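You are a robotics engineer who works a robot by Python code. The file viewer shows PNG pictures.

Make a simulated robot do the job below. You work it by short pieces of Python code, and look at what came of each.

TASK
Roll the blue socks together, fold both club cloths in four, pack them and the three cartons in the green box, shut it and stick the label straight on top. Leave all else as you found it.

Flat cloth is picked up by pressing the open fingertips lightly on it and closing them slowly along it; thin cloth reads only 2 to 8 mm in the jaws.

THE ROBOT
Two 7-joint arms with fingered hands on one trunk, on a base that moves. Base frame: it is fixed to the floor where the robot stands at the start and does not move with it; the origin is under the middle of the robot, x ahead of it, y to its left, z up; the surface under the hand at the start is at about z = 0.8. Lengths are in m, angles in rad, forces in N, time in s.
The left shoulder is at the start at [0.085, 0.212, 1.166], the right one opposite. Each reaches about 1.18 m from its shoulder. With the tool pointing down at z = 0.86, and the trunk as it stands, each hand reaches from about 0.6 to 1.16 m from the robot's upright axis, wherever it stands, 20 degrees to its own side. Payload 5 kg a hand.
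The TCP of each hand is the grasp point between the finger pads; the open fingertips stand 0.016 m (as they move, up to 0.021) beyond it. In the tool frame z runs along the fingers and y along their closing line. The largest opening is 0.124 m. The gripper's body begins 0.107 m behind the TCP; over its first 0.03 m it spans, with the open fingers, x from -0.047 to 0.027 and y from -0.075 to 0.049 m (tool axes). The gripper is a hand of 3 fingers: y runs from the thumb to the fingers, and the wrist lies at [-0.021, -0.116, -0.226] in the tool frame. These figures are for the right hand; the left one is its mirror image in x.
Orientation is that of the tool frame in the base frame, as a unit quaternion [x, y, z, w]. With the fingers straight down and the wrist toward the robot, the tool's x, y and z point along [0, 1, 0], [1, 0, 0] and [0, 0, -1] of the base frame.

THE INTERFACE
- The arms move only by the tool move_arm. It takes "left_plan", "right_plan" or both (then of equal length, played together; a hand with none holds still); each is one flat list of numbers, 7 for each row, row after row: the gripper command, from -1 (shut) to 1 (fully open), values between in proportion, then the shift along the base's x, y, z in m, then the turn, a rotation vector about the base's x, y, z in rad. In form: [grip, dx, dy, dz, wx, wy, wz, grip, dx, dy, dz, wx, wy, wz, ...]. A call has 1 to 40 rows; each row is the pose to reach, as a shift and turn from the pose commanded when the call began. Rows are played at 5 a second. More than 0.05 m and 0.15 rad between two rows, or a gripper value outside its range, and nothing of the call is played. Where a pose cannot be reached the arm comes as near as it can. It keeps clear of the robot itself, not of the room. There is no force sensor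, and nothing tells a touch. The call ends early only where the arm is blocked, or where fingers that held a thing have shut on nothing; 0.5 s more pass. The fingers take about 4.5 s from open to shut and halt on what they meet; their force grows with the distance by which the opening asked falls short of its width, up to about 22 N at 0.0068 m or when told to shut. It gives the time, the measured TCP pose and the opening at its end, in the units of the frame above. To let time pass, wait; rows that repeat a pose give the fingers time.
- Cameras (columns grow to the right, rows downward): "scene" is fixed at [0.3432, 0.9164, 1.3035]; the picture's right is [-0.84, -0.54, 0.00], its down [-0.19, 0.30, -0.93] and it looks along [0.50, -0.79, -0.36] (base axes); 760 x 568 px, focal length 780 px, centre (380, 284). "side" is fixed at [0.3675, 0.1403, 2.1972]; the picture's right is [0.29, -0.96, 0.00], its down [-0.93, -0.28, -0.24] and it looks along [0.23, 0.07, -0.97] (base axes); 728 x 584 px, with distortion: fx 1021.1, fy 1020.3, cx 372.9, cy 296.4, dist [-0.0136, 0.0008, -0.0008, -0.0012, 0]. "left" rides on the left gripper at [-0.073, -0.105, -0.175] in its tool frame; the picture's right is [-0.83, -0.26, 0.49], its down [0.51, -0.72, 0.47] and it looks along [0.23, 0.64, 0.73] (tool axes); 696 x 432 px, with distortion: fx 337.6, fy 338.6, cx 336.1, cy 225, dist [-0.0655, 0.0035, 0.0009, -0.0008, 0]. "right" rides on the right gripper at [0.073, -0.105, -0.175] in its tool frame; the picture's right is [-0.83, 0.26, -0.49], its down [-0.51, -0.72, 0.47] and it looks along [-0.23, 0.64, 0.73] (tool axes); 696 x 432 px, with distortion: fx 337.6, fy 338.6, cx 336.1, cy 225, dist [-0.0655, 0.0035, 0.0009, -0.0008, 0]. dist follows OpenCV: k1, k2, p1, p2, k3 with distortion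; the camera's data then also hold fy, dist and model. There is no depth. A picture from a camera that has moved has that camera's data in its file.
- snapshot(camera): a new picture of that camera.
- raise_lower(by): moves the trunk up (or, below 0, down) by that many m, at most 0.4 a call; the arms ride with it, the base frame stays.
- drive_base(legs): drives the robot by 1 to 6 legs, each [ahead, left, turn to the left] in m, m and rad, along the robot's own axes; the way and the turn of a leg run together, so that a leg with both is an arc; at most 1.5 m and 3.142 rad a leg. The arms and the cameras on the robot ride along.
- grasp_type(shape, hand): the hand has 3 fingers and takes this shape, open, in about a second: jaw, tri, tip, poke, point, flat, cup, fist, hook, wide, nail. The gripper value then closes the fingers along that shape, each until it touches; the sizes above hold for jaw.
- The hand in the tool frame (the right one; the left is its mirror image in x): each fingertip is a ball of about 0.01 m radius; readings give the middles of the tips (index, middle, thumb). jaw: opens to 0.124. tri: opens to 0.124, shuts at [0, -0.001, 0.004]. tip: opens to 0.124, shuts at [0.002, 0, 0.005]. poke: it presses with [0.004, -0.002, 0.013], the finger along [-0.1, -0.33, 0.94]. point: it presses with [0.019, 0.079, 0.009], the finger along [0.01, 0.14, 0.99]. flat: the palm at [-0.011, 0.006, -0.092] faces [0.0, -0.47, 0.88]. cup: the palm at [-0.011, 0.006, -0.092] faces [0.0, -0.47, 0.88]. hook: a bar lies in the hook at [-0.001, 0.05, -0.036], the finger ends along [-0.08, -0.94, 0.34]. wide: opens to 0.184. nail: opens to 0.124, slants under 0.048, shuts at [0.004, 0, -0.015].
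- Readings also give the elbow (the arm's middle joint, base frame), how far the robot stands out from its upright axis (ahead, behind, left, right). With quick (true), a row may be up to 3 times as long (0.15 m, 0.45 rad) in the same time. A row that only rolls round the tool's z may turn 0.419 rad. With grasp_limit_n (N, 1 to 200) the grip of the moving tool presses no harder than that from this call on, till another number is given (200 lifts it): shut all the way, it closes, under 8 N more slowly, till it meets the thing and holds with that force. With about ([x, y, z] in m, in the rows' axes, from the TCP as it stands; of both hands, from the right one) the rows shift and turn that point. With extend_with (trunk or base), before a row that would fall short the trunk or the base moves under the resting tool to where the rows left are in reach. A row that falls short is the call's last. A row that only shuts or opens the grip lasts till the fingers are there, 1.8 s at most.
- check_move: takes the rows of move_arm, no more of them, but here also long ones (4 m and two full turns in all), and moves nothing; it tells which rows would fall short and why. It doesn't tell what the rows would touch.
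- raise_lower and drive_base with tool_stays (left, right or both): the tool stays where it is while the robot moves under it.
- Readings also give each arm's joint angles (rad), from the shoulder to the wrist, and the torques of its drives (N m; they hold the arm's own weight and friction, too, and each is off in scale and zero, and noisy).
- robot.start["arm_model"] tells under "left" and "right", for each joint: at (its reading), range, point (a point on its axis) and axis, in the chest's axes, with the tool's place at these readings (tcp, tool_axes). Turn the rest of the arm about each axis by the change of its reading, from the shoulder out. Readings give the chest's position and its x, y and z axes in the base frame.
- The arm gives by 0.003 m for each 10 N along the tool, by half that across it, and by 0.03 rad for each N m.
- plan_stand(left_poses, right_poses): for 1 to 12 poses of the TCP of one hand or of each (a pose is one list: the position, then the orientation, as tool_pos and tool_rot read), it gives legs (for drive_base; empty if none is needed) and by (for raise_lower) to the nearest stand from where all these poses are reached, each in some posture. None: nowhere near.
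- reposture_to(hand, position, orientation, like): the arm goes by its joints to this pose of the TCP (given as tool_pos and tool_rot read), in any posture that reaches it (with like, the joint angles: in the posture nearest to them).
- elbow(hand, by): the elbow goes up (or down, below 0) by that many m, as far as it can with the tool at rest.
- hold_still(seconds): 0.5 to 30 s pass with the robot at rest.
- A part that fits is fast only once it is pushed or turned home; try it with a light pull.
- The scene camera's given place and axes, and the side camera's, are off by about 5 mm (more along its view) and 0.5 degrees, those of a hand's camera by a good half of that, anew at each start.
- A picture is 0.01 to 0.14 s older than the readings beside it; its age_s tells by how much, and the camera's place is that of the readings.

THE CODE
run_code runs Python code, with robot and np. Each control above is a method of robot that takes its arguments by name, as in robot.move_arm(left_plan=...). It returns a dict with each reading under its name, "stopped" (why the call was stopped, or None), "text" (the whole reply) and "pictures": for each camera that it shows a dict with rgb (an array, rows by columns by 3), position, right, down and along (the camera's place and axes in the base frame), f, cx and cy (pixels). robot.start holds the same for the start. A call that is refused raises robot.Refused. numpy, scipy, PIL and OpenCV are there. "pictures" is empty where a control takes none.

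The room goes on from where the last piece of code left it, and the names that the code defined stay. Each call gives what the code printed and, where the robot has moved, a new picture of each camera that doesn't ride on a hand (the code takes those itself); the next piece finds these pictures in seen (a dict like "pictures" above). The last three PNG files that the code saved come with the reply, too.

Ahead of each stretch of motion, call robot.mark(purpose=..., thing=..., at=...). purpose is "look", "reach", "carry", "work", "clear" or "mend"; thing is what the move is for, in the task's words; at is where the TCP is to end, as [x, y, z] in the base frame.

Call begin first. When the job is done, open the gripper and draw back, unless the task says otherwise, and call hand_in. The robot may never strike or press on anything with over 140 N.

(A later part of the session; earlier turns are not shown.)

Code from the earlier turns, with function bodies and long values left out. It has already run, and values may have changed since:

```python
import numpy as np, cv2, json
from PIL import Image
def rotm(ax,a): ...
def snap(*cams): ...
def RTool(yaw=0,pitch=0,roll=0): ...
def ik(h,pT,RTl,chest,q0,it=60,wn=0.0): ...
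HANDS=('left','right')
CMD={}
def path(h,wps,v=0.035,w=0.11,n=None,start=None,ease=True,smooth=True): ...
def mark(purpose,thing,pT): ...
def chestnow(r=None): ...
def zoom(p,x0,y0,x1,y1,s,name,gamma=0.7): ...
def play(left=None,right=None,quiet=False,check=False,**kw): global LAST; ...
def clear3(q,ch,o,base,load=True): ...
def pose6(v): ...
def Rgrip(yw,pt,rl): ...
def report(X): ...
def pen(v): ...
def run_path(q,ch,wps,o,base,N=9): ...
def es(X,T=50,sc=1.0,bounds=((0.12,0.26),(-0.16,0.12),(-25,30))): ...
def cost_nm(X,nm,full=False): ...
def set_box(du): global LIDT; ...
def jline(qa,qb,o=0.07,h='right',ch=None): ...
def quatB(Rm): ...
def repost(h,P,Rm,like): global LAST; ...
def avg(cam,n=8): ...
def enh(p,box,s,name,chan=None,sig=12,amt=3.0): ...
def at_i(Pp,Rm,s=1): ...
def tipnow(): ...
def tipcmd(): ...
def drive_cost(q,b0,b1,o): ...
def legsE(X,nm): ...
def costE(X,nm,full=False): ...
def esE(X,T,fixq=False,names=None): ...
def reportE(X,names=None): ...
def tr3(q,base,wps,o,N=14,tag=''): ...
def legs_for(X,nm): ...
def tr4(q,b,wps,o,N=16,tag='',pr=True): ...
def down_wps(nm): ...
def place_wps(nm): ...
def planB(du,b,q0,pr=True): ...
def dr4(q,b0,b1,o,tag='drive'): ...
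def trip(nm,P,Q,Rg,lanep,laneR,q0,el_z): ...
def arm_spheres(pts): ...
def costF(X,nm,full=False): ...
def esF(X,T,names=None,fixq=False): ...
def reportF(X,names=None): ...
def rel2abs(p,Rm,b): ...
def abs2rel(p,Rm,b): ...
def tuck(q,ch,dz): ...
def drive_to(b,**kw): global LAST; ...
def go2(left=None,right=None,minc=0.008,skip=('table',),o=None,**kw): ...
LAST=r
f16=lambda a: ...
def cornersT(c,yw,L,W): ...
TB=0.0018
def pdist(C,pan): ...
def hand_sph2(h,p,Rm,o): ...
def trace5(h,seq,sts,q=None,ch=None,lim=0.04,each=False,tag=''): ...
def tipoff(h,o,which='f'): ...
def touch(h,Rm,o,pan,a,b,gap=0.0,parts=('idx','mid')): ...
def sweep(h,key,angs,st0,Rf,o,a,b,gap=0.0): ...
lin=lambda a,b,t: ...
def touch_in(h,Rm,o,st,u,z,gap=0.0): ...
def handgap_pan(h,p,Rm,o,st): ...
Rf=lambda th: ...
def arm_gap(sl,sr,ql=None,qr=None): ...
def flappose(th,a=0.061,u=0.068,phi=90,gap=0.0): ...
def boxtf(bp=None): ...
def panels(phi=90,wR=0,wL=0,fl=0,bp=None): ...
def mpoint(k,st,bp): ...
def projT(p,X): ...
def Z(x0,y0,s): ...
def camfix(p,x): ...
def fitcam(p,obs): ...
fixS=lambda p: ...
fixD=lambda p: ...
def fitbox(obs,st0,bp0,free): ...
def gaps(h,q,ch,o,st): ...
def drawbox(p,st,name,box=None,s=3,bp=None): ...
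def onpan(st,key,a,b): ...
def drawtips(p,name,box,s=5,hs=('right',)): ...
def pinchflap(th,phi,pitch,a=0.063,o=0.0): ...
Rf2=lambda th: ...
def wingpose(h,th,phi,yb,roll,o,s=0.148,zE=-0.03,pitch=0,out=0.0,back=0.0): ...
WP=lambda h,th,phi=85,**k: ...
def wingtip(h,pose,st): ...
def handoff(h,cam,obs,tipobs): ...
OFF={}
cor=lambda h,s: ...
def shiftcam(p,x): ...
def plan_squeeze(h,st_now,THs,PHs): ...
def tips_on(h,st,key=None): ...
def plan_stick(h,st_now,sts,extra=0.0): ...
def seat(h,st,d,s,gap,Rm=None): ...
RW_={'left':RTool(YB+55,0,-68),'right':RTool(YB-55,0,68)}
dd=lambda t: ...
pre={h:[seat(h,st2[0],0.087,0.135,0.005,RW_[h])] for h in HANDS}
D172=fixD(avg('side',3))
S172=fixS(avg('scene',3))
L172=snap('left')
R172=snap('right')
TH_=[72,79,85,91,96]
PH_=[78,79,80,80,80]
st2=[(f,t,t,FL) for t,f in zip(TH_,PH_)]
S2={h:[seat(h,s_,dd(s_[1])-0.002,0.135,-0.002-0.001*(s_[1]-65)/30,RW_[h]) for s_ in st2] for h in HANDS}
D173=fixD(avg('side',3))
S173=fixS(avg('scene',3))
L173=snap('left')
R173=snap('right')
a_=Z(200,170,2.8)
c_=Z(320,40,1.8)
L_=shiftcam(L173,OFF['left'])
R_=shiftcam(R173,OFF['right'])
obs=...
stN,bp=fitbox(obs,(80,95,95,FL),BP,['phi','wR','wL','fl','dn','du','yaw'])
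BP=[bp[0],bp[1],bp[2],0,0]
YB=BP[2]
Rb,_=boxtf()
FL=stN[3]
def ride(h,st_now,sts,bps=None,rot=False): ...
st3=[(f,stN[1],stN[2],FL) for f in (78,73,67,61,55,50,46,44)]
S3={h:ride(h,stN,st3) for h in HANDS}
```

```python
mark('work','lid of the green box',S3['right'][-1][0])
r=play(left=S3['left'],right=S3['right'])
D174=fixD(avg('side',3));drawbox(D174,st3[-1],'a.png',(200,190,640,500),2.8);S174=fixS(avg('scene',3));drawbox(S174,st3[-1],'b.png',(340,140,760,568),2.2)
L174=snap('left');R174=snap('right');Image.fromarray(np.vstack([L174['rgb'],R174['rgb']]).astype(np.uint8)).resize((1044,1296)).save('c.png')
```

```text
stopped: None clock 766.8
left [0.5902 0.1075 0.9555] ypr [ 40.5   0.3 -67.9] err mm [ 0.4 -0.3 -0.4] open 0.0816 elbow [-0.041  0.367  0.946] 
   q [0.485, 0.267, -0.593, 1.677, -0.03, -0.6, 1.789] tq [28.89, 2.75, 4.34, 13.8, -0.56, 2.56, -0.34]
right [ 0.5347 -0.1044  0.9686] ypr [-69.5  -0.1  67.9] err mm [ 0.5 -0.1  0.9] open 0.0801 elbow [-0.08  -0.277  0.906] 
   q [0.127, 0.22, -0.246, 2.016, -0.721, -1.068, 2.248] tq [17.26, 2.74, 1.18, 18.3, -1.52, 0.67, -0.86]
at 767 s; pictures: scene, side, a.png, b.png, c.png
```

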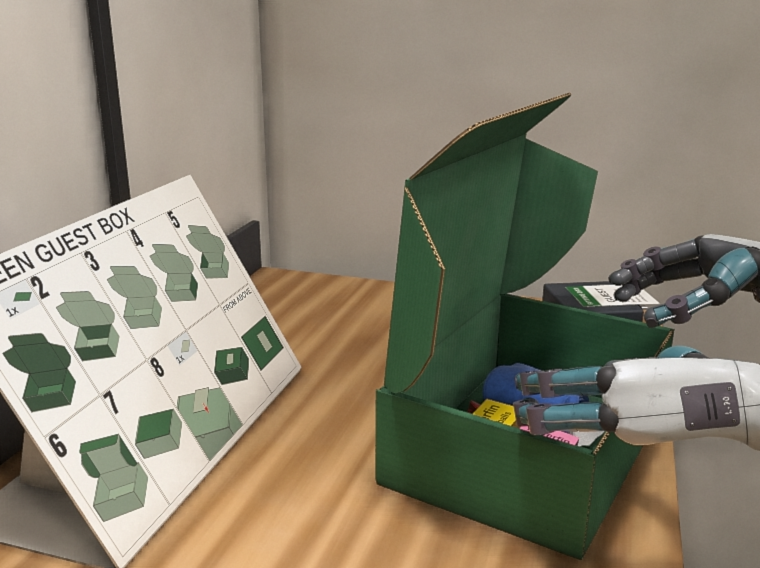

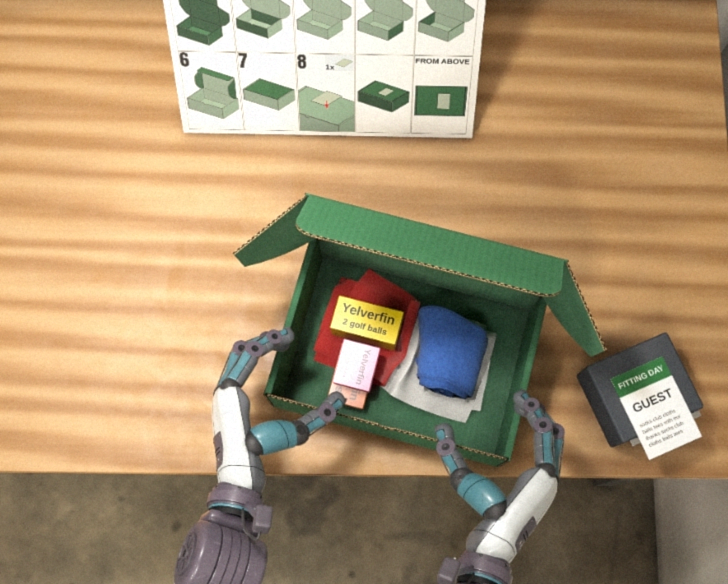

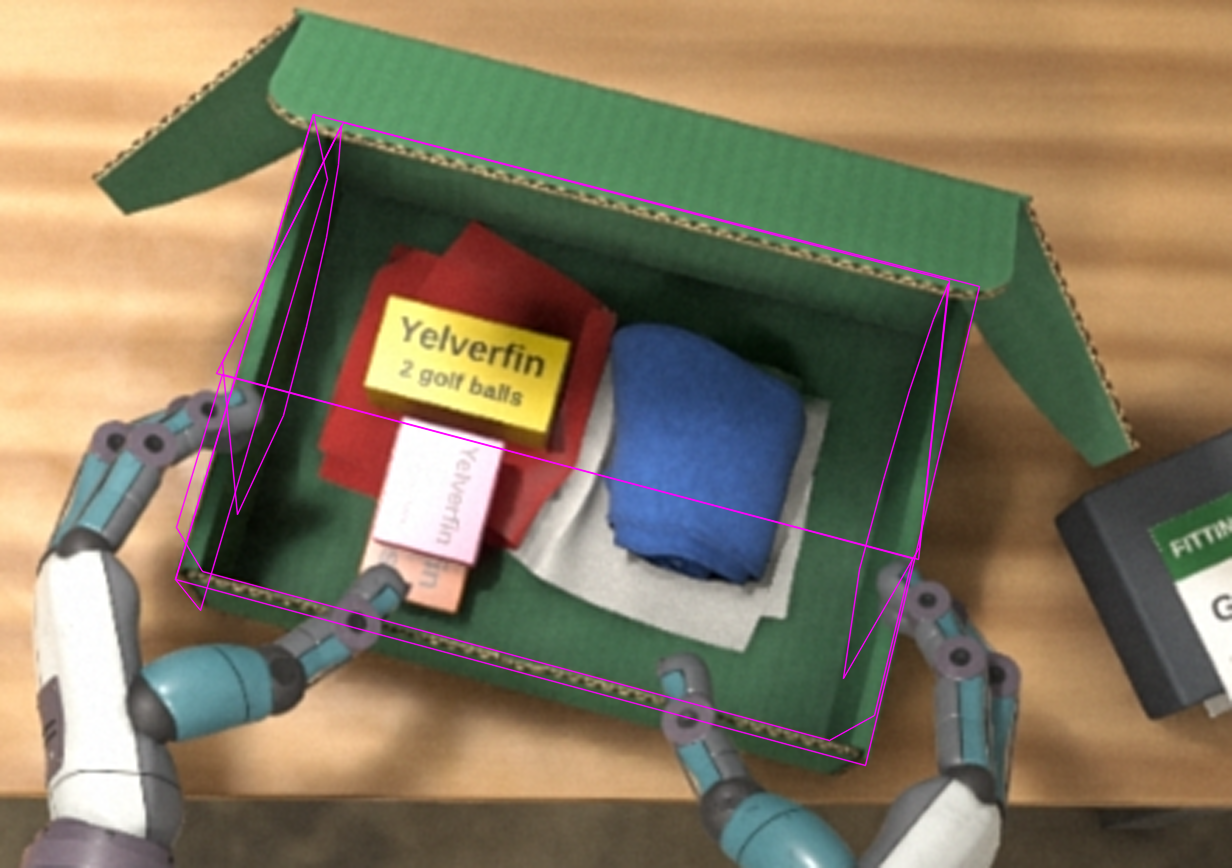

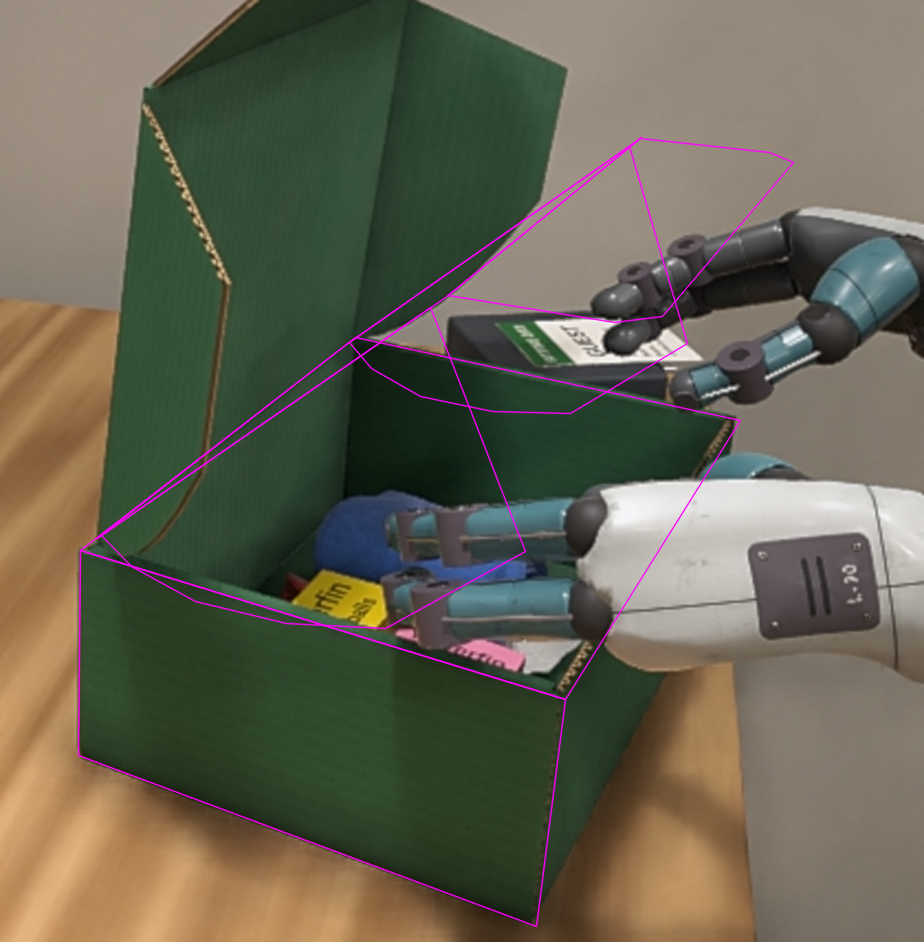

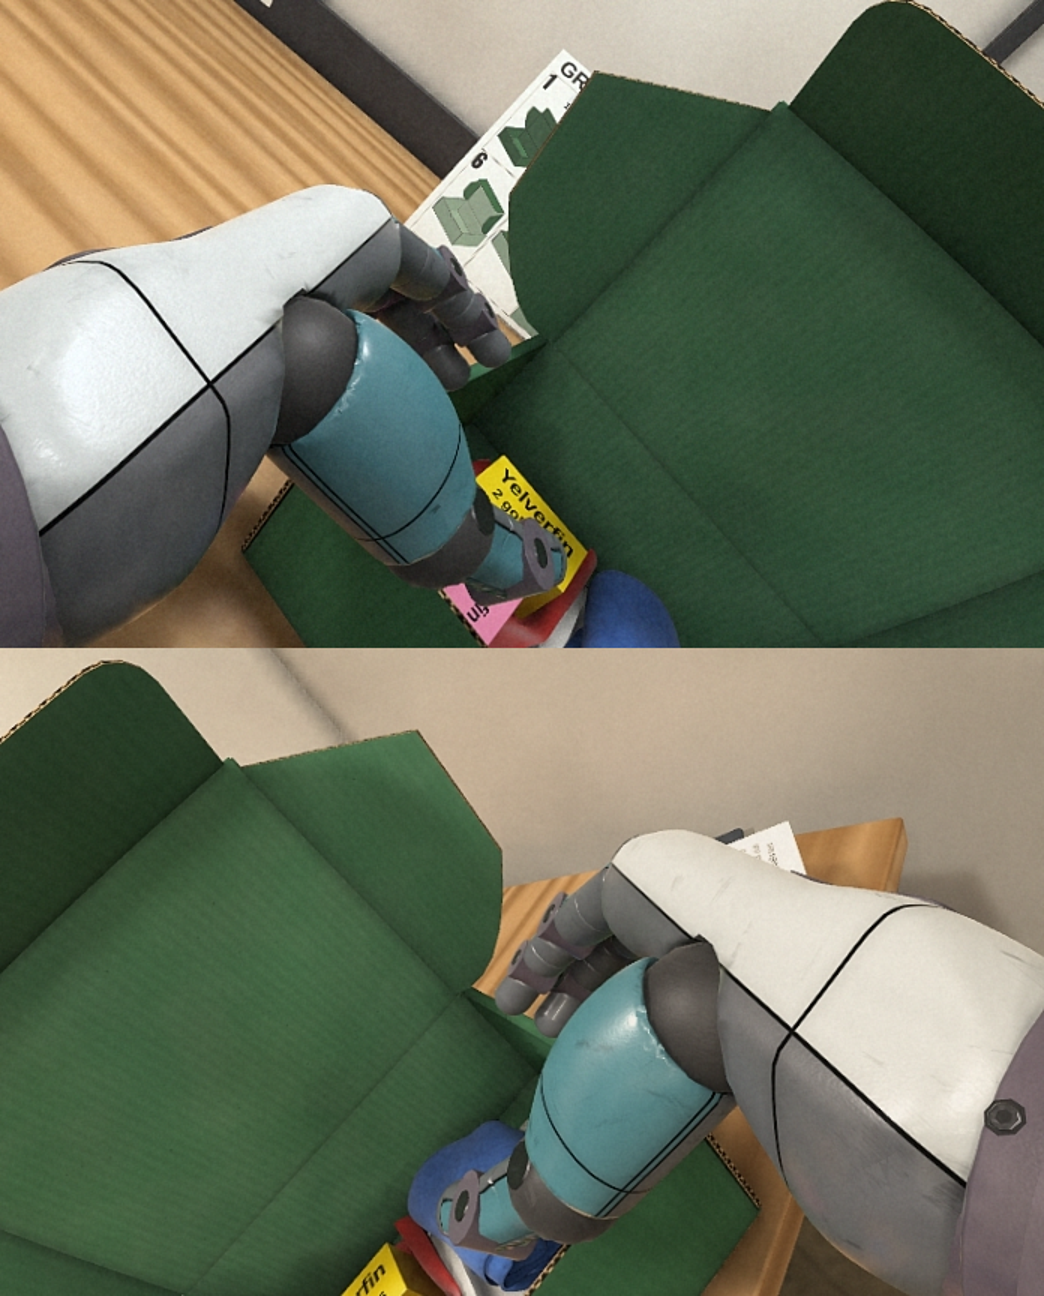

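```python
La=avg('left',6);Ra=avg('right',6)
zoom(La,310,185,400,275,11,'a.png',0.5);zoom(Ra,280,185,380,285,10,'b.png',0.5);zoom(S173,365,350,475,430,9,'c.png',0.5)
```

```text
at 767 s; pictures: a.png, b.png, c.png
```

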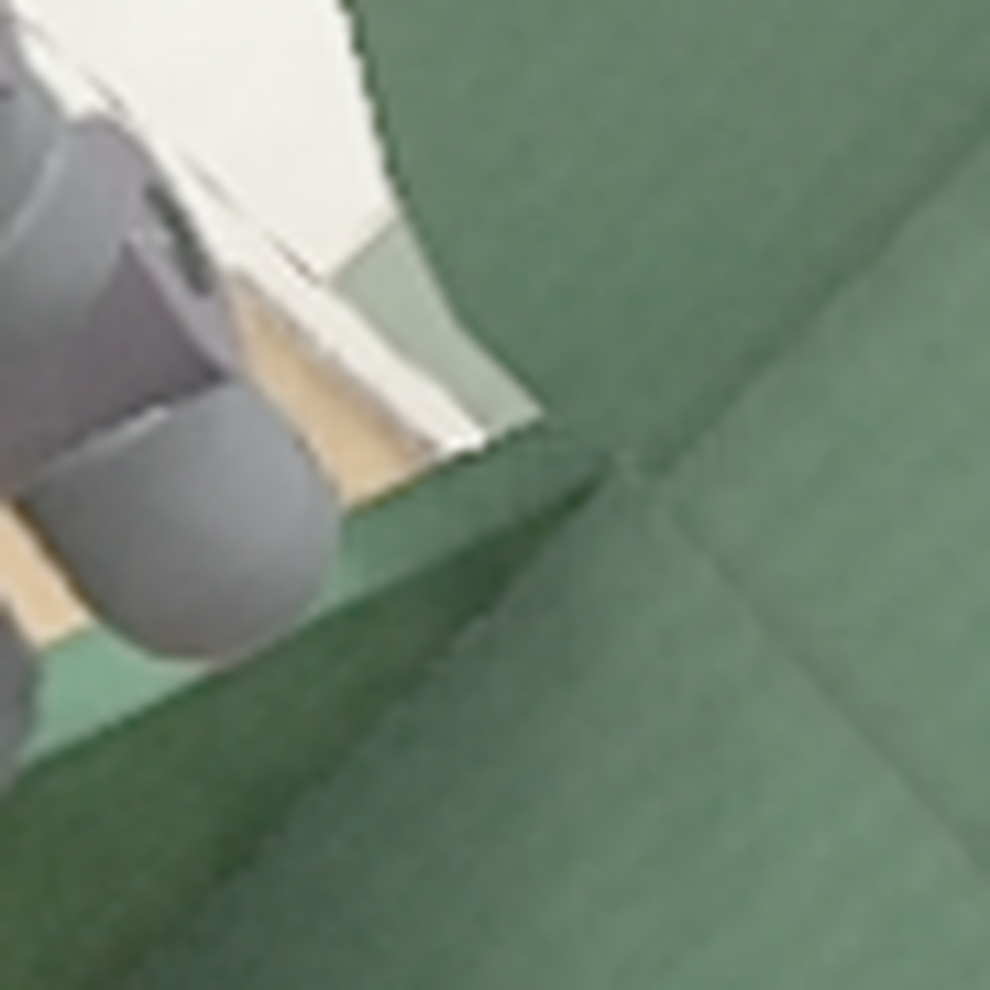

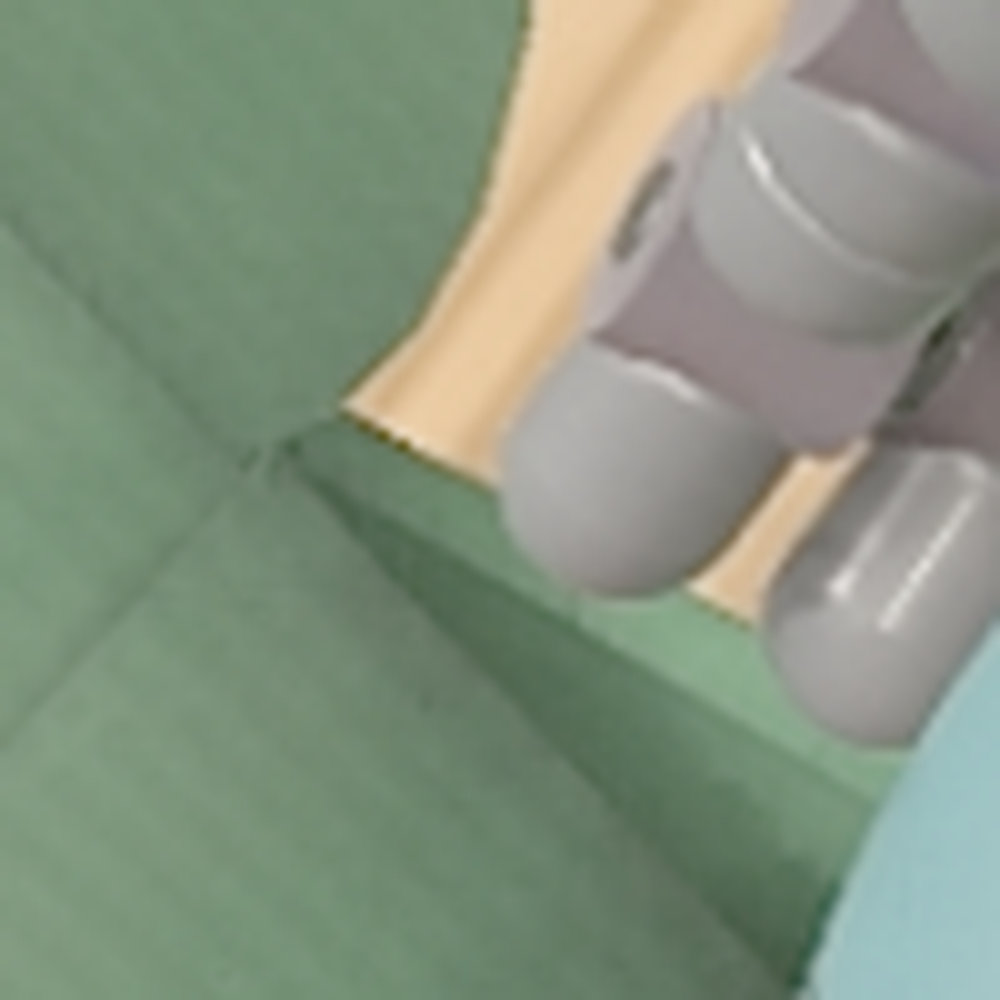

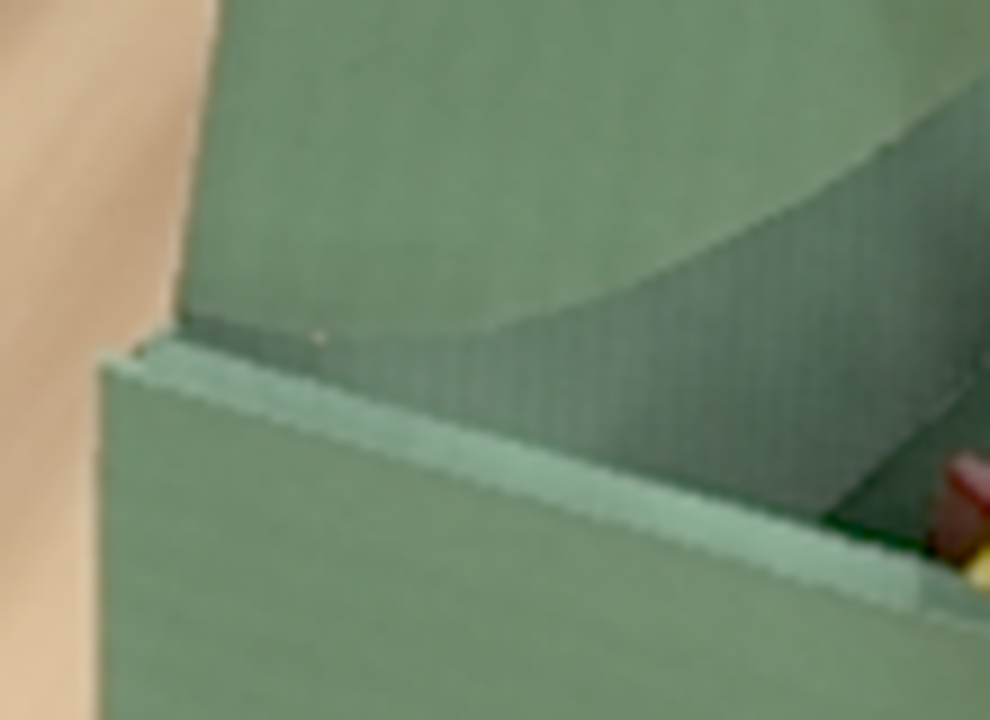

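```python
a_=Z(200,190,2.8);c_=Z(340,140,2.2)
L_=shiftcam(La,OFF['left']);R_=shiftcam(Ra,OFF['right'])
obs=[(S174,'FLt',c_(560,699)),(S174,'FLb',c_(539,929)),(S174,'BLt',c_(80,550)),(S174,'BLb',c_(81,757)),(S174,'cL',c_(145,89)),(S174,'wRt',c_(567,69)),(S174,'wLt',c_(228,283)),(S174,'wLl',c_(207,462)),(S174,'FRt',c_(735,419)),
(D174,'cL',a_(297,11)),(D174,'cR',a_(1028,196)),(D174,'fL',a_(288,118)),(D174,'fR',a_(978,296)),(D174,'wLt',a_(94,179)),(D174,'wLl',a_(126,214)),(D174,'wRt',a_(1136,447)),(D174,'wRl',a_(1096,466)),(D174,'FLt',a_(176,574)),(D174,'FRt',a_(868,758)),(L_,'cL',np.array([781,102])/1.5),(R_,'cR',np.array([230,758-648])/1.5),(L_,'wLt',np.array([595,71])/1.5),(R_,'wRt',np.array([416,730-648])/1.5),(L_,'FLt',np.array([243,550])/1.5),(R_,'FRt',np.array([760,1207-648])/1.5)]
stN,bp=fitbox(obs,(84,43,43,FL),BP,['phi','wR','wL','fl','dn','du','yaw'])
BP=[bp[0],bp[1],bp[2],0,0];YB=BP[2];Rb,_=boxtf();eN=Rb[:,0];eU=Rb[:,1];FL=stN[3]
def seat2(h,st,d,s,gap,Rm,o,bp=None):
    k='wL' if h=='left' else 'wR';sg=1 if h=='right' else -1
    tips=np.array([[0.009*sg,o/2+0.0105,0.005],[-0.016*sg,o/2+0.0105,0.005]]);O,e1,e2,m,P=panels(*st,bp=bp)[k]
    p=O+d*e1+s*e2-Rm@tips.mean(0);w=(p+tips@Rm.T-O)@m-0.0105-TB;return (p-m*(w.min()-gap),Rm,o)
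def pinchw(h,st,d,s,R0_,phi0,bp=None):
    k='wL' if h=='left' else 'wR';O,e1,e2,m,P=panels(*st,bp=bp)[k];bp=BP if bp is None else bp
    Rm=rotm([0,0,1],np.radians(bp[2]))@rotm([0,1,0],np.radians(st[0]-phi0))@rotm([0,0,1],-np.radians(BP[2]))@R0_
    return (O+d*e1+s*e2-Rm@np.array([0,0,0.0045]),Rm,0.0)
oP=0.036
for yb,rl in ((75,50),(78,48),(72,52)):
    print('=====',yb,rl)
    RP={'left':RTool(YB+yb,0,-rl),'right':RTool(YB-yb,0,rl)}
    TH_=[43,50,58,66,74,82,89,95];PH_=[84,82,80,80,80,80,81,81];stA=[(f,t,t,FL) for t,f in zip(TH_,PH_)]
    A={h:[seat2(h,s_,0.086-0.0105*np.radians(s_[1]-43)*0.8,0.148,0,RP[h],oP) for s_ in stA] for h in HANDS}
    PH3=[81,76,70,64,58,52,47,43,41];stB=[(f,94,94,FL) for f in PH3];w=np.clip((81-np.array(PH3))/40,0,1)**1.5
    bps=[[BP[0]*(1-x)+0.003*x,BP[1]*(1-x),BP[2]*(1-x),0,0] for x in w]
    Bq={h:[pinchw(h,s_,0.079,0.148,RP[h],81,b_) for s_,b_ in zip(stB,bps)] for h in HANDS};qq={}
    for h in HANDS:
        q=ik(h,A[h][0][0],RP[h],chestnow(),LAST[h+'_joint angles'])[0];qq[h]=trace5(h,A[h],stA,q,lim=0.03)
        BP0=list(BP);q=qq[h]
        for i in (4,8):
            BP=bps[i];q=trace5(h,[(a,b_,0.0035) for a,b_,c in Bq[h][i-3:i+1][-1:]],stB[i],q,lim=0.03,tag='  phi %d'%PH3[i]);BP=BP0
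    print(arm_gap(A['left'],A['right']),arm_gap(Bq['left'],Bq['right'],qq['left'],qq['right']),[np.round(Bq[h][-1][1][:,2],2) for h in HANDS])
```

```text
{'phi': 88.9609, 'wR': 44.6503, 'wL': 47.9129, 'fl': 44.4705, 'dn': -0.0489, 'du': 0.0196, 'yaw': -15.4628, 'tilt': 0.0, 'dz': 0.0}
  res {'FLt': [21.9, -66.2], 'FLb': [15.7, 7.9], 'BLt': [14.2, 4.7], 'BLb': [12.1, 4.3], 'cL': [2.6, 0.1], 'wRt': [-2.0, -13.8], 'wLt': [4.9, -7.1], 'wLl': [-5.1, 2.9], 'FRt': [-18.8, -52.2], 'cR': [-3.0, -4.4], 'fL': [-0.1, -2.2], 'fR': [-5.4, 0.5], 'wRl': [0.7, 7.5]}
===== 75 50
   left [ 0.74  0.08 -0.6   1.65 -0.23 -1.29  1.79] elb [0.08 0.3  1.  ] err 0.0003 marg 0.48 q6 -1.19 dq 0.04 {'wL': (-0.0, 'mid0.3')}
    phi 58 left [ 0.49  0.07 -0.58  1.64 -0.76 -0.87  2.27] elb [-0.02  0.28  0.94] err 0.0 marg 0.47 q6 -0.87 dq 0.53 {'wL': (-0.002, 'idx0')}
    phi 41 left [ 0.4  -0.07 -0.53  1.38 -1.55 -0.79  2.98] elb [-0.04  0.21  0.92] err 0.0 marg 0.02 q6 -0.79 dq 0.79 {'wL': (-0.002, 'idx0'), 'bF': (0.01, 'thb2.3'), 'bL': (0.011, 'mid0')}
   right [ 0.5   0.08 -0.24  1.91 -0.78 -1.71  1.97] elb [ 0.08 -0.18  0.94] err 0.0003 marg 0.3 q6 -1.65 dq 0.02 {'wR': (0.0, 'mid0.3')}
    phi 58 right [ 0.27  0.21 -0.29  1.88 -0.97 -1.25  2.41] elb [-0.01 -0.26  0.91] err 0.0 marg 0.59 q6 -1.25 dq 0.46 {'wR': (-0.002, 'idx0')}
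    phi 41 right [ 0.24  0.3  -0.31  1.64 -1.3  -0.93  2.97] elb [-0.02 -0.3   0.92] err 0.0 marg 0.03 q6 -0.93 dq 0.56 {'wR': (-0.002, 'idx0'), 'bF': (0.01, 'thb2.3'), 'bR': (0.011, 'mid0')}
-0.002 0.027 [array([ 0.98, -0.2 , -0.02]), array([ 0.98,  0.2 , -0.02])]
===== 78 48
   left [ 0.75  0.05 -0.6   1.63 -0.28 -1.35  1.8 ] elb [0.09 0.29 1.  ] err 0.0003 marg 0.45 q6 -1.25 dq 0.05 {'wL': (-0.0, 'mid0.3')}
    phi 58 left [ 0.51  0.06 -0.6   1.64 -0.76 -0.96  2.27] elb [-0.01  0.28  0.94] err 0.0 marg 0.47 q6 -0.96 dq 0.48 {'wL': (-0.002, 'idx0')}
    phi 41 left [ 0.43 -0.05 -0.59  1.39 -1.44 -0.89  2.93] elb [-0.03  0.21  0.93] err 0.0 marg 0.07 q6 -0.89 dq 0.68 {'wL': (-0.002, 'idx0'), 'bF': (0.013, 'thb2.3'), 'bL': (0.011, 'mid0')}
   right [ 0.53  0.06 -0.24  1.88 -0.81 -1.76  1.97] elb [ 0.09 -0.17  0.95] err 0.0003 marg 0.25 q6 -1.71 dq 0.02 {'wR': (-0.0, 'mid0.3')}
    phi 58 right [ 0.3   0.19 -0.29  1.87 -0.97 -1.32  2.39] elb [-0.01 -0.25  0.92] err 0.0 marg 0.59 q6 -1.32 dq 0.44 {'wR': (-0.002, 'idx0')}
    phi 41 right [ 0.26  0.29 -0.32  1.65 -1.24 -0.99  2.92] elb [-0.02 -0.3   0.92] err 0.0 marg 0.09 q6 -0.99 dq 0.52 {'wR': (-0.002, 'idx0'), 'bF': (0.013, 'thb2.3'), 'bR': (0.011, 'mid0')}
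-0.027 0.002 [array([ 0.99, -0.15, -0.05]), array([ 0.99,  0.15, -0.05])]
===== 72 52
   left [ 0.73  0.12 -0.61  1.67 -0.17 -1.22  1.79] elb [0.08 0.32 1.  ] err 0.0003 marg 0.52 q6 -1.13 dq 0.04 {'wL': (0.0, 'mid0')}
    phi 58 left [ 0.47  0.08 -0.55  1.64 -0.76 -0.78  2.25] elb [-0.03  0.28  0.93] err 0.0001 marg 0.48 q6 -0.78 dq 0.58 {'wL': (-0.003, 'idx0')}
    phi 41 left [ 0.42  0.03 -0.63  1.39 -1.46 -0.83  2.98] elb [-0.07  0.18  0.92] err 0.0296 marg 0.02 q6 -0.83 dq 0.73 {'wL': (-0.009, 'thb0'), 'bF': (-0.009, 'thb2'), 'bL': (-0.009, 'mid0')}
   right [ 0.47  0.11 -0.24  1.95 -0.75 -1.65  1.97] elb [ 0.07 -0.2   0.94] err 0.0003 marg 0.36 q6 -1.6 dq 0.02 {'wR': (0.0, 'mid0')}
    phi 58 right [ 0.25  0.23 -0.28  1.88 -0.98 -1.18  2.42] elb [-0.02 -0.27  0.91] err 0.0001 marg 0.58 q6 -1.18 dq 0.47 {'wR': (-0.002, 'idx0')}
    phi 41 right [ 0.19  0.07 -0.03  1.63 -1.57 -0.61  2.98] elb [-0.06 -0.21  0.9 ] err 0.0004 marg 0.02 q6 -0.61 dq 0.59 {'wR': (-0.002, 'idx0'), 'bF': (0.007, 'thb2.3'), 'bR': (0.012, 'mid0')}
0.025 0.052 [array([ 0.97, -0.24,  0.01]), array([0.97, 0.24, 0.01])]
at 767 s; pictures: none, as the robot has not moved
```

```python
stN,bp=fitbox(obs[:-2],(84,43,43,42),[-0.03,0.013,-14.6,0,0],['phi','wR','wL','fl','dn','du','yaw'])
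BP=[bp[0],bp[1],bp[2],0,0];YB=BP[2];Rb,_=boxtf();eN=Rb[:,0];eU=Rb[:,1];FL=stN[3]
def pinchw(h,st,d,s,R0_,phi0,bp=None,k_=0.3):
    k='wL' if h=='left' else 'wR';O,e1,e2,m,P=panels(*st,bp=bp)[k];bp=BP if bp is None else bp
    Rm=rotm([0,0,1],np.radians(bp[2]))@rotm([0,1,0],k_*np.radians(st[0]-phi0))@rotm([0,0,1],-np.radians(BP[2]))@R0_
    return (O+d*e1+s*e2-Rm@np.array([0,0,0.0045]),Rm,0.0)
for yb,rl,k_ in ((70,68,0),(70,58,0.3),(72,62,0.2),(68,60,0.3)):
    print('=====',yb,rl,k_)
    RP={'left':RTool(YB+yb,0,-rl),'right':RTool(YB-yb,0,rl)}
    TH_=[43,50,58,66,74,82,89,94];PH_=[84,82,80,80,80,80,81,81];stA=[(f,t,t,FL) for t,f in zip(TH_,PH_)]
    A={h:[seat2(h,s_,0.086-0.0105*np.radians(s_[1]-43)*0.8,0.148,0,RP[h],oP) for s_ in stA] for h in HANDS}
    PH3=[81,76,70,64,58,52,47,43,41];stB=[(f,93,93,FL) for f in PH3];w=np.clip((81-np.array(PH3))/40,0,1)**1.5
    bps=[[BP[0]*(1-x)+0.003*x,BP[1]*(1-x),BP[2]*(1-x),0,0] for x in w]
    Bq={h:[pinchw(h,s_,0.079,0.148,RP[h],81,b_,k_) for s_,b_ in zip(stB,bps)] for h in HANDS};qq={}
    for h in HANDS:
        q=ik(h,A[h][0][0],RP[h],chestnow(),LAST[h+'_joint angles'])[0];qq[h]=trace5(h,A[h],stA,q,lim=0.03)
        BP0=list(BP);q=qq[h]
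        for a,b_,c in Bq[h][:-1]: q=ik(h,a,b_,chestnow(),q)[0]
        BP=bps[-1];q=trace5(h,[(Bq[h][-1][0],Bq[h][-1][1],0.0035)],stB[-1],q,lim=0.03,tag='  end');BP=BP0
    print(arm_gap(A['left'],A['right']),arm_gap(Bq['left'],Bq['right'],qq['left'],qq['right']))
```

```text
{'phi': 84.3101, 'wR': 47.8913, 'wL': 49.1132, 'fl': 41.1999, 'dn': -0.0303, 'du': 0.0126, 'yaw': -14.4305, 'tilt': 0.0, 'dz': 0.0}
  res {'FLt': [-0.1, 2.0], 'FLb': [-0.9, -1.5], 'BLt': [-0.0, 0.3], 'BLb': [-1.4, -0.8], 'cL': [1.8, 1.2], 'wRt': [-0.7, -1.4], 'wLt': [1.8, 4.2], 'wLl': [-0.1, -0.4], 'FRt': [-0.5, 2.2], 'cR': [-1.8, -2.5], 'fL': [0.8, 0.2], 'fR': [-3.9, -1.4], 'wRl': [-0.5, -1.9]}
===== 70 68 0
   left [ 0.61  0.05 -0.49  1.63 -0.29 -0.87  1.87] elb [0.03 0.28 0.96] err 0.0003 marg 0.45 q6 -0.8 dq 0.04 {'wL': (-0.0, 'mid0.3')}
    end left [ 0.4  -0.09 -0.44  1.61 -0.77 -0.85  2.13] elb [-0.04  0.2   0.92] err 0.0002 marg 0.31 q6 -0.85 dq 0.04 {'wL': (-0.002, 'idx0'), 'bL': (0.011, 'mid0')}
   right [ 0.37  0.12 -0.21  1.93 -0.83 -1.32  2.19] elb [ 0.02 -0.21  0.92] err 0.0002 marg 0.52 q6 -1.27 dq 0.03 {'wR': (-0.0, 'mid0.3')}
    end right [ 0.24  0.3  -0.17  1.84 -0.61 -0.98  2.26] elb [-0.02 -0.3   0.92] err 0.0002 marg 0.67 q6 -0.98 dq 0.03 {'wR': (-0.002, 'idx0'), 'bR': (0.01, 'mid0')}
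0.06 0.088
===== 70 58 0.3
   left [ 0.7   0.1  -0.57  1.63 -0.2  -1.08  1.82] elb [0.07 0.31 0.99] err 0.0003 marg 0.5 q6 -0.99 dq 0.04 {'wL': (0.0, 'mid0')}
    end left [ 0.43 -0.01 -0.54  1.59 -0.85 -0.88  2.27] elb [-0.04  0.23  0.93] err 0.0 marg 0.39 q6 -0.88 dq 0.05 {'wL': (-0.002, 'idx0'), 'bL': (0.011, 'mid0')}
   right [ 0.44  0.14 -0.22  1.94 -0.72 -1.5   2.04] elb [ 0.05 -0.21  0.93] err 0.0003 marg 0.51 q6 -1.45 dq 0.02 {'wR': (0.0, 'mid0')}
    end right [ 0.24  0.32 -0.21  1.83 -0.71 -0.96  2.33] elb [-0.02 -0.31  0.92] err 0.0002 marg 0.68 q6 -0.96 dq 0.04 {'wR': (-0.002, 'idx0'), 'bR': (0.011, 'mid0')}
0.051 0.078
===== 72 62 0.2
   left [ 0.65  0.05 -0.52  1.63 -0.29 -1.01  1.85] elb [0.05 0.28 0.97] err 0.0003 marg 0.45 q6 -0.93 dq 0.04 {'wL': (-0.0, 'mid0.3')}
    end left [ 0.41 -0.07 -0.49  1.58 -0.88 -0.87  2.25] elb [-0.04  0.21  0.92] err 0.0003 marg 0.33 q6 -0.87 dq 0.04 {'wL': (-0.002, 'idx0'), 'bL': (0.011, 'mid0')}
   right [ 0.42  0.11 -0.22  1.92 -0.8  -1.45  2.11] elb [ 0.04 -0.2   0.93] err 0.0003 marg 0.52 q6 -1.4 dq 0.02 {'wR': (-0.0, 'mid0.3')}
    end right [ 0.24  0.29 -0.2   1.82 -0.71 -0.98  2.34] elb [-0.02 -0.3   0.92] err 0.0002 marg 0.67 q6 -0.98 dq 0.03 {'wR': (-0.002, 'idx0'), 'bR': (0.011, 'mid0')}
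0.038 0.066
===== 68 60 0.3
   left [ 0.7   0.12 -0.57  1.64 -0.17 -1.02  1.82] elb [0.06 0.32 0.99] err 0.0003 marg 0.52 q6 -0.93 dq 0.04 {'wL': (0.0, 'mid0')}
    end left [ 0.41 -0.02 -0.5   1.59 -0.86 -0.8   2.26] elb [-0.05  0.23  0.92] err 0.0 marg 0.38 q6 -0.8 dq 0.05 {'wL': (-0.003, 'idx0'), 'bF': (0.03, 'thb1.7'), 'bL': (0.011, 'mid0')}
   right [ 0.41  0.15 -0.21  1.95 -0.7  -1.45  2.05] elb [ 0.04 -0.22  0.93] err 0.0002 marg 0.53 q6 -1.39 dq 0.02 {'wR': (0.0, 'mid0')}
    end right [ 0.22  0.33 -0.2   1.82 -0.71 -0.9   2.35] elb [-0.03 -0.32  0.92] err 0.0002 marg 0.65 q6 -0.9 dq 0.04 {'wR': (-0.003, 'idx0'), 'bF': (0.03, 'thb1.7'), 'bR': (0.011, 'mid0')}
0.071 0.097
at 767 s; pictures: none, as the robot has not moved
```

```python
yb,rl,kk=70,66,0.1
RP={'left':RTool(YB+yb,0,-rl),'right':RTool(YB-yb,0,rl)}
TH_=[49,56,63,70,77,84,90,94];PH_=[84,83,82,81,81,81,81.5,82];stA=[(f,t,t,FL) for t,f in zip(TH_,PH_)]
dA=lambda t:0.085-0.0105*np.radians(t-49)*0.8
A={h:[seat2(h,s_,dA(s_[1]),0.148,-0.002*(s_[1]-49)/45,RP[h],oP) for s_ in stA] for h in HANDS}
AP={}
for h in HANDS:
    p0,R0_,o0=CMD[h];w1=seat2(h,stN,0.145,0.135,0.002,RP[h],oP);w2=seat2(h,stN,0.115,0.146,0.009,RP[h],oP);w3=seat2(h,stN,0.087,0.148,0.006,RP[h],oP)
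    AP[h]=path(h,[w1,w2,w3],start=(p0+OFF[h],R0_,o0),n=10)
    q=trace5(h,AP[h],stN,lim=0.03);trace5(h,A[h],stA,q,lim=0.03)
print(arm_gap(AP['left']+A['left'],AP['right']+A['right']))
```

```text
left [ 0.73  0.12 -0.5   1.51 -0.16 -0.85  1.86] elb [0.08 0.32 1.  ] err 0.0 marg 0.52 q6 -0.63 dq 0.04 {'wL': (0.006, 'mid0'), 'bL': (0.023, 'mid0')}
   left [ 0.64  0.08 -0.53  1.63 -0.27 -0.92  1.89] elb [0.05 0.29 0.97] err 0.0002 marg 0.48 q6 -0.85 dq 0.03 {'wL': (-0.001, 'idx0')}
   right [ 0.38  0.22 -0.13  1.94 -0.68 -1.32  2.14] elb [ 0.04 -0.26  0.93] err 0.0 marg 0.44 q6 -1.08 dq 0.05 {'wR': (0.006, 'mid0'), 'bR': (0.024, 'mid0')}
   right [ 0.39  0.14 -0.22  1.93 -0.8  -1.37  2.17] elb [ 0.03 -0.22  0.92] err 0.0002 marg 0.54 q6 -1.32 dq 0.02 {'wR': (-0.001, 'idx0')}
0.055
at 767 s; pictures: none, as the robot has not moved
```

```python
mark('mend','wings of the green box lid',A['right'][-1][0])
r=play(left=cor('left',AP['left']),right=cor('right',AP['right']),quiet=True)
D175=fixD(snap('side'));drawbox(D175,stN,'a.png',(200,170,640,480),2.4)
g=[tips_on(h,stN) for h in HANDS];print(np.round(g,3))
r=play(left=cor('left',A['left']),right=cor('right',A['right']))
D176=fixD(avg('side',3));drawbox(D176,stA[-1],'b.png',(200,170,640,480),2.8);S176=fixS(avg('scene',3))
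L176=snap('left');R176=snap('right');Image.fromarray(np.vstack([L176['rgb'],R176['rgb']]).astype(np.uint8)).resize((1044,1296)).save('c.png')
```

```text
[[[ 0.081  0.159  0.023]
  [ 0.092  0.138  0.017]
  [ 0.065  0.154 -0.032]]

 [[ 0.083  0.159  0.023]
  [ 0.092  0.139  0.018]
  [ 0.065  0.155 -0.033]]]
stopped: None clock 771.4
left [0.6666 0.1055 1.0547] ypr [ 56.3  -0.6 -66.1] err mm [ 0.5  0.4 -0.1] open 0.0345 elbow [0.064 0.354 0.999] 
   q [0.731, 0.206, -0.726, 1.63, -0.258, -0.97, 2.121] tq [34.97, -0.5, 3.65, 12.47, -0.92, 2.38, -0.46]
right [ 0.603  -0.1375  1.0664] ypr [-84.1   0.5  65.9] err mm [ 0.6 -0.1  0.6] open 0.0381 elbow [ 0.047 -0.254  0.934] 
   q [0.412, 0.225, -0.29, 1.948, -0.747, -1.447, 2.222] tq [26.47, 2.34, 0.67, 17.33, -1.46, 1.13, -0.87]
at 772 s; pictures: scene, side, a.png, b.png, c.png
```

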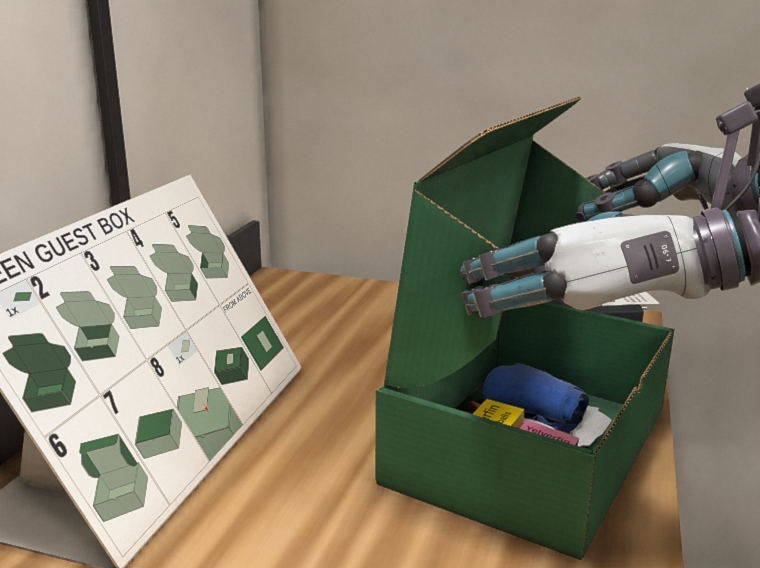

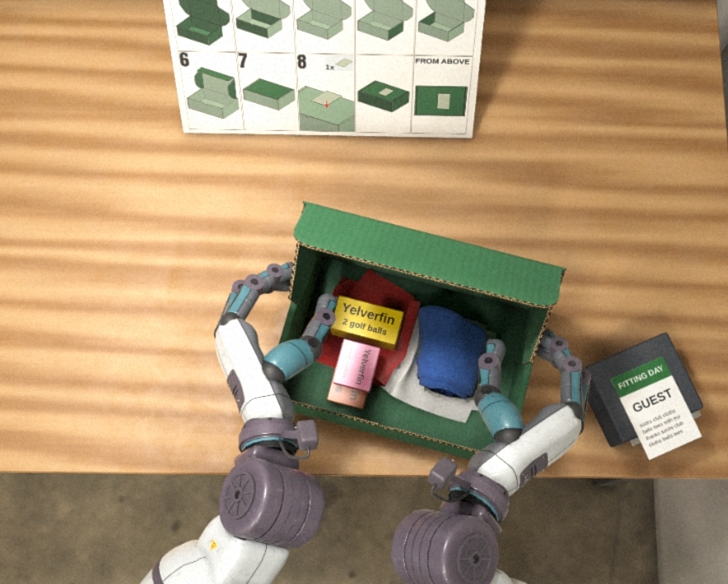

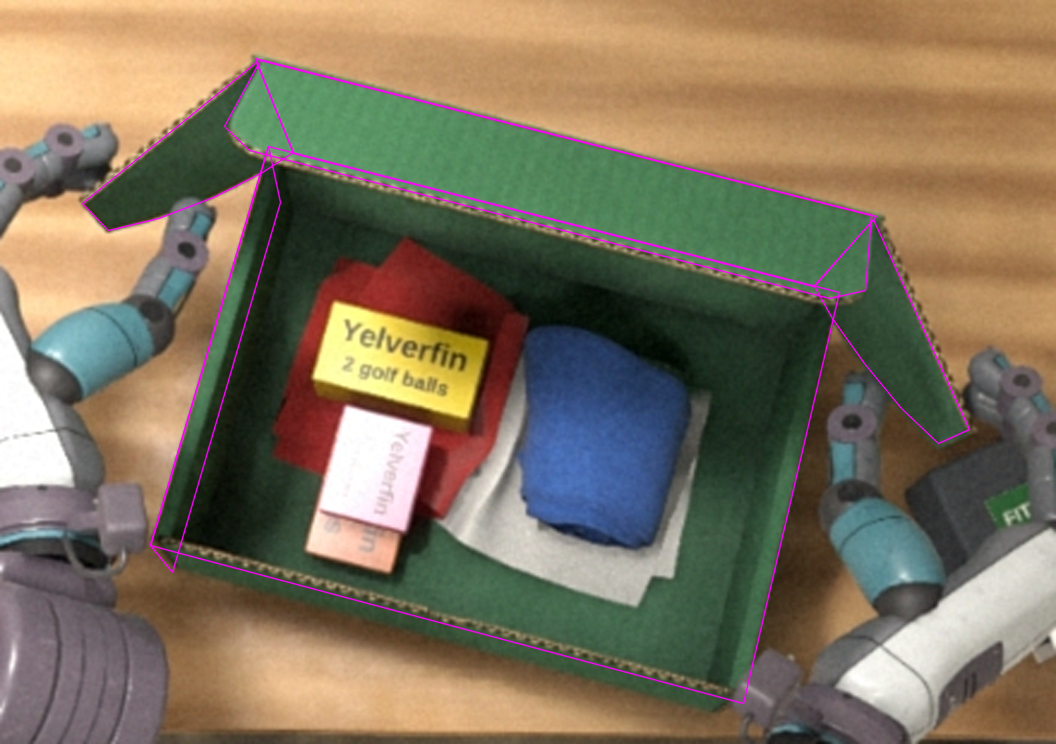

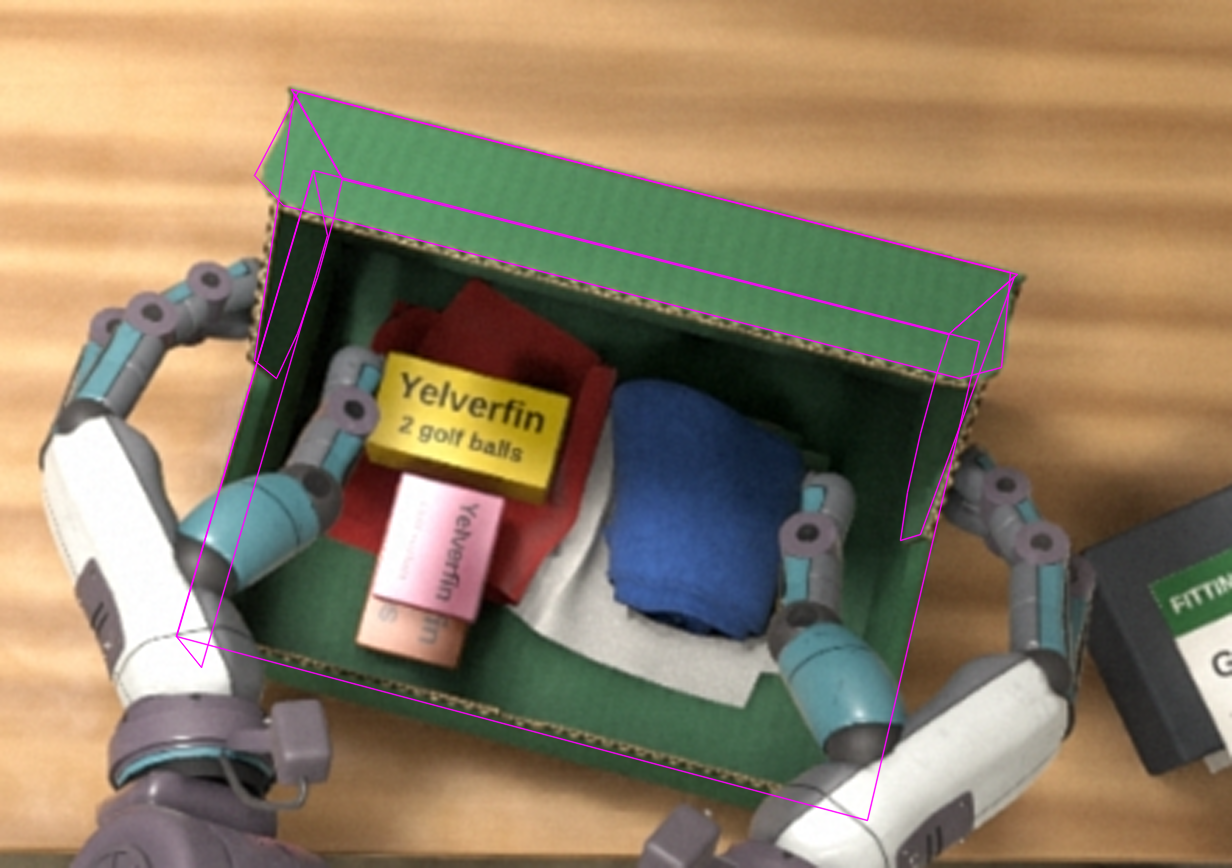

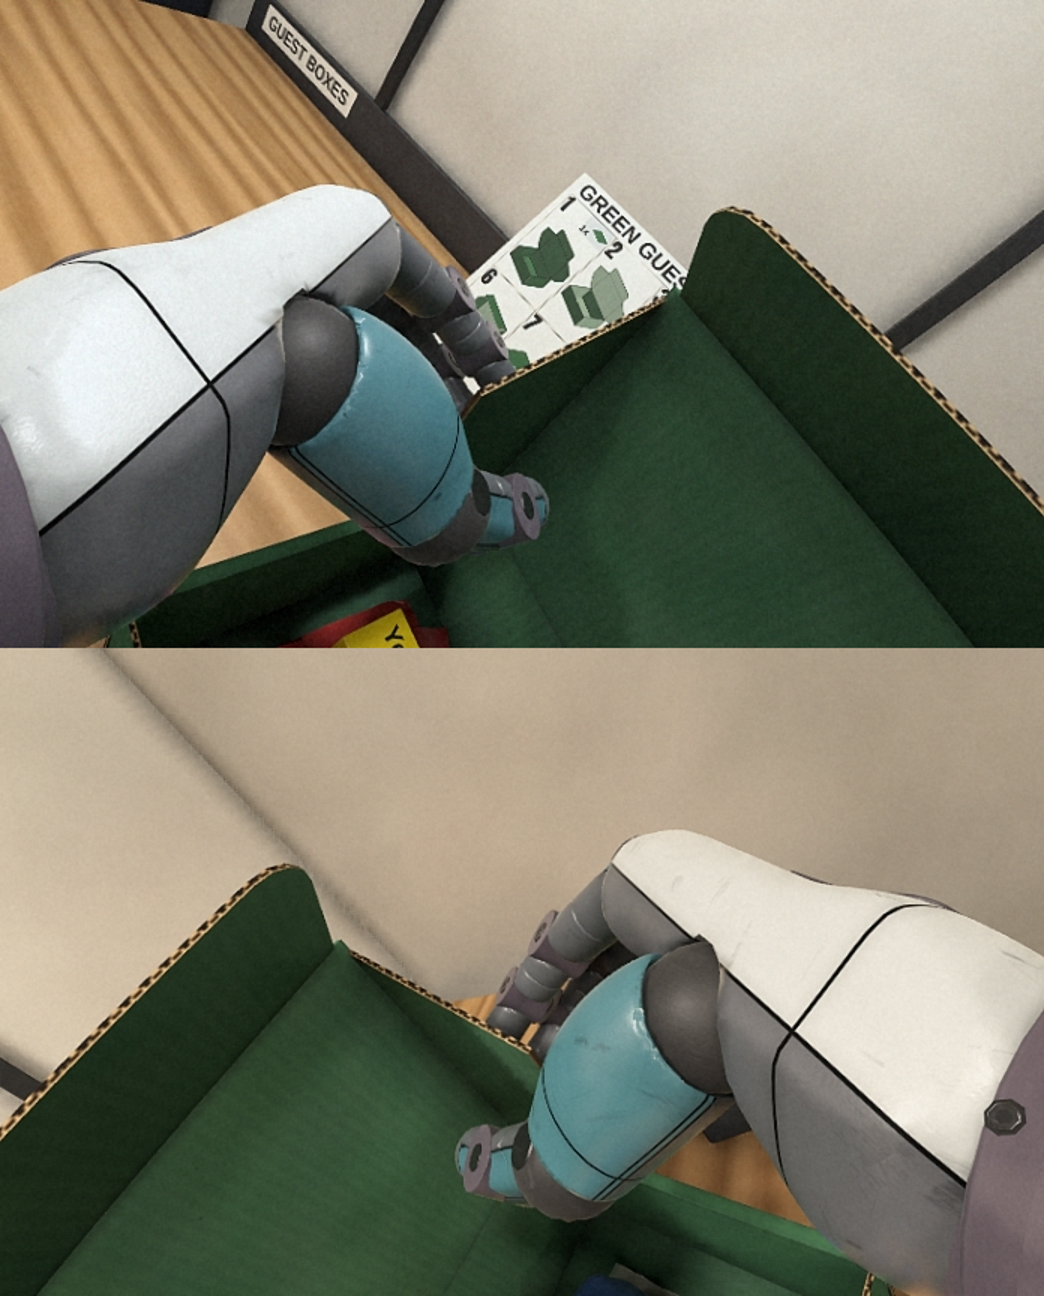

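```python
CL={}
for h in HANDS:
    p0,R0_,o0=CMD[h];inw=eU*(-1 if h=='left' else 1);CL[h]=[]
    for o in (0.030,0.024,0.018,0.012,0.0,0.0,0.0,0.0):
        oe=o if o>0 else (0.006 if len(CL[h])==4 else 0.0025);f=(o0-oe)/(o0-0.0025)
        CL[h].append((p0+R0_[:,1]*(o0-oe)/2+inw*0.002*f,R0_,o))
r=play(left=CL['left'],right=CL['right'],grasp_limit_n=200)
D177=fixD(avg('side',3));drawbox(D177,(82,95,95,FL),'a.png',(200,170,640,480),2.8);S177=fixS(avg('scene',3));drawbox(S177,(82,95,95,FL),'b.png',(320,40,740,568),1.8)
L177=snap('left');R177=snap('right');Image.fromarray(np.vstack([L177['rgb'],R177['rgb']]).astype(np.uint8)).resize((1044,1296)).save('c.png')
```

```text
stopped: None clock 773.7
left [0.6744 0.1178 1.0547] ypr [ 56.4  -0.5 -66.2] err mm [-0.7  0.7 -0.1] open 0.0135 elbow [0.066 0.358 1.002] 
   q [0.74, 0.213, -0.714, 1.609, -0.241, -0.951, 2.112] tq [34.18, -1.86, 3.42, 12.11, -0.71, 2.34, -0.41]
right [ 0.603  -0.1534  1.0671] ypr [-84.3   0.3  65.9] err mm [-1.6 -1.2  1.3] open 0.0126 elbow [ 0.044 -0.262  0.934] 
   q [0.401, 0.239, -0.267, 1.955, -0.731, -1.433, 2.217] tq [25.13, 1.62, -0.21, 15.35, -0.73, 1.15, -0.99]
at 774 s; pictures: scene, side, a.png, b.png, c.png
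```

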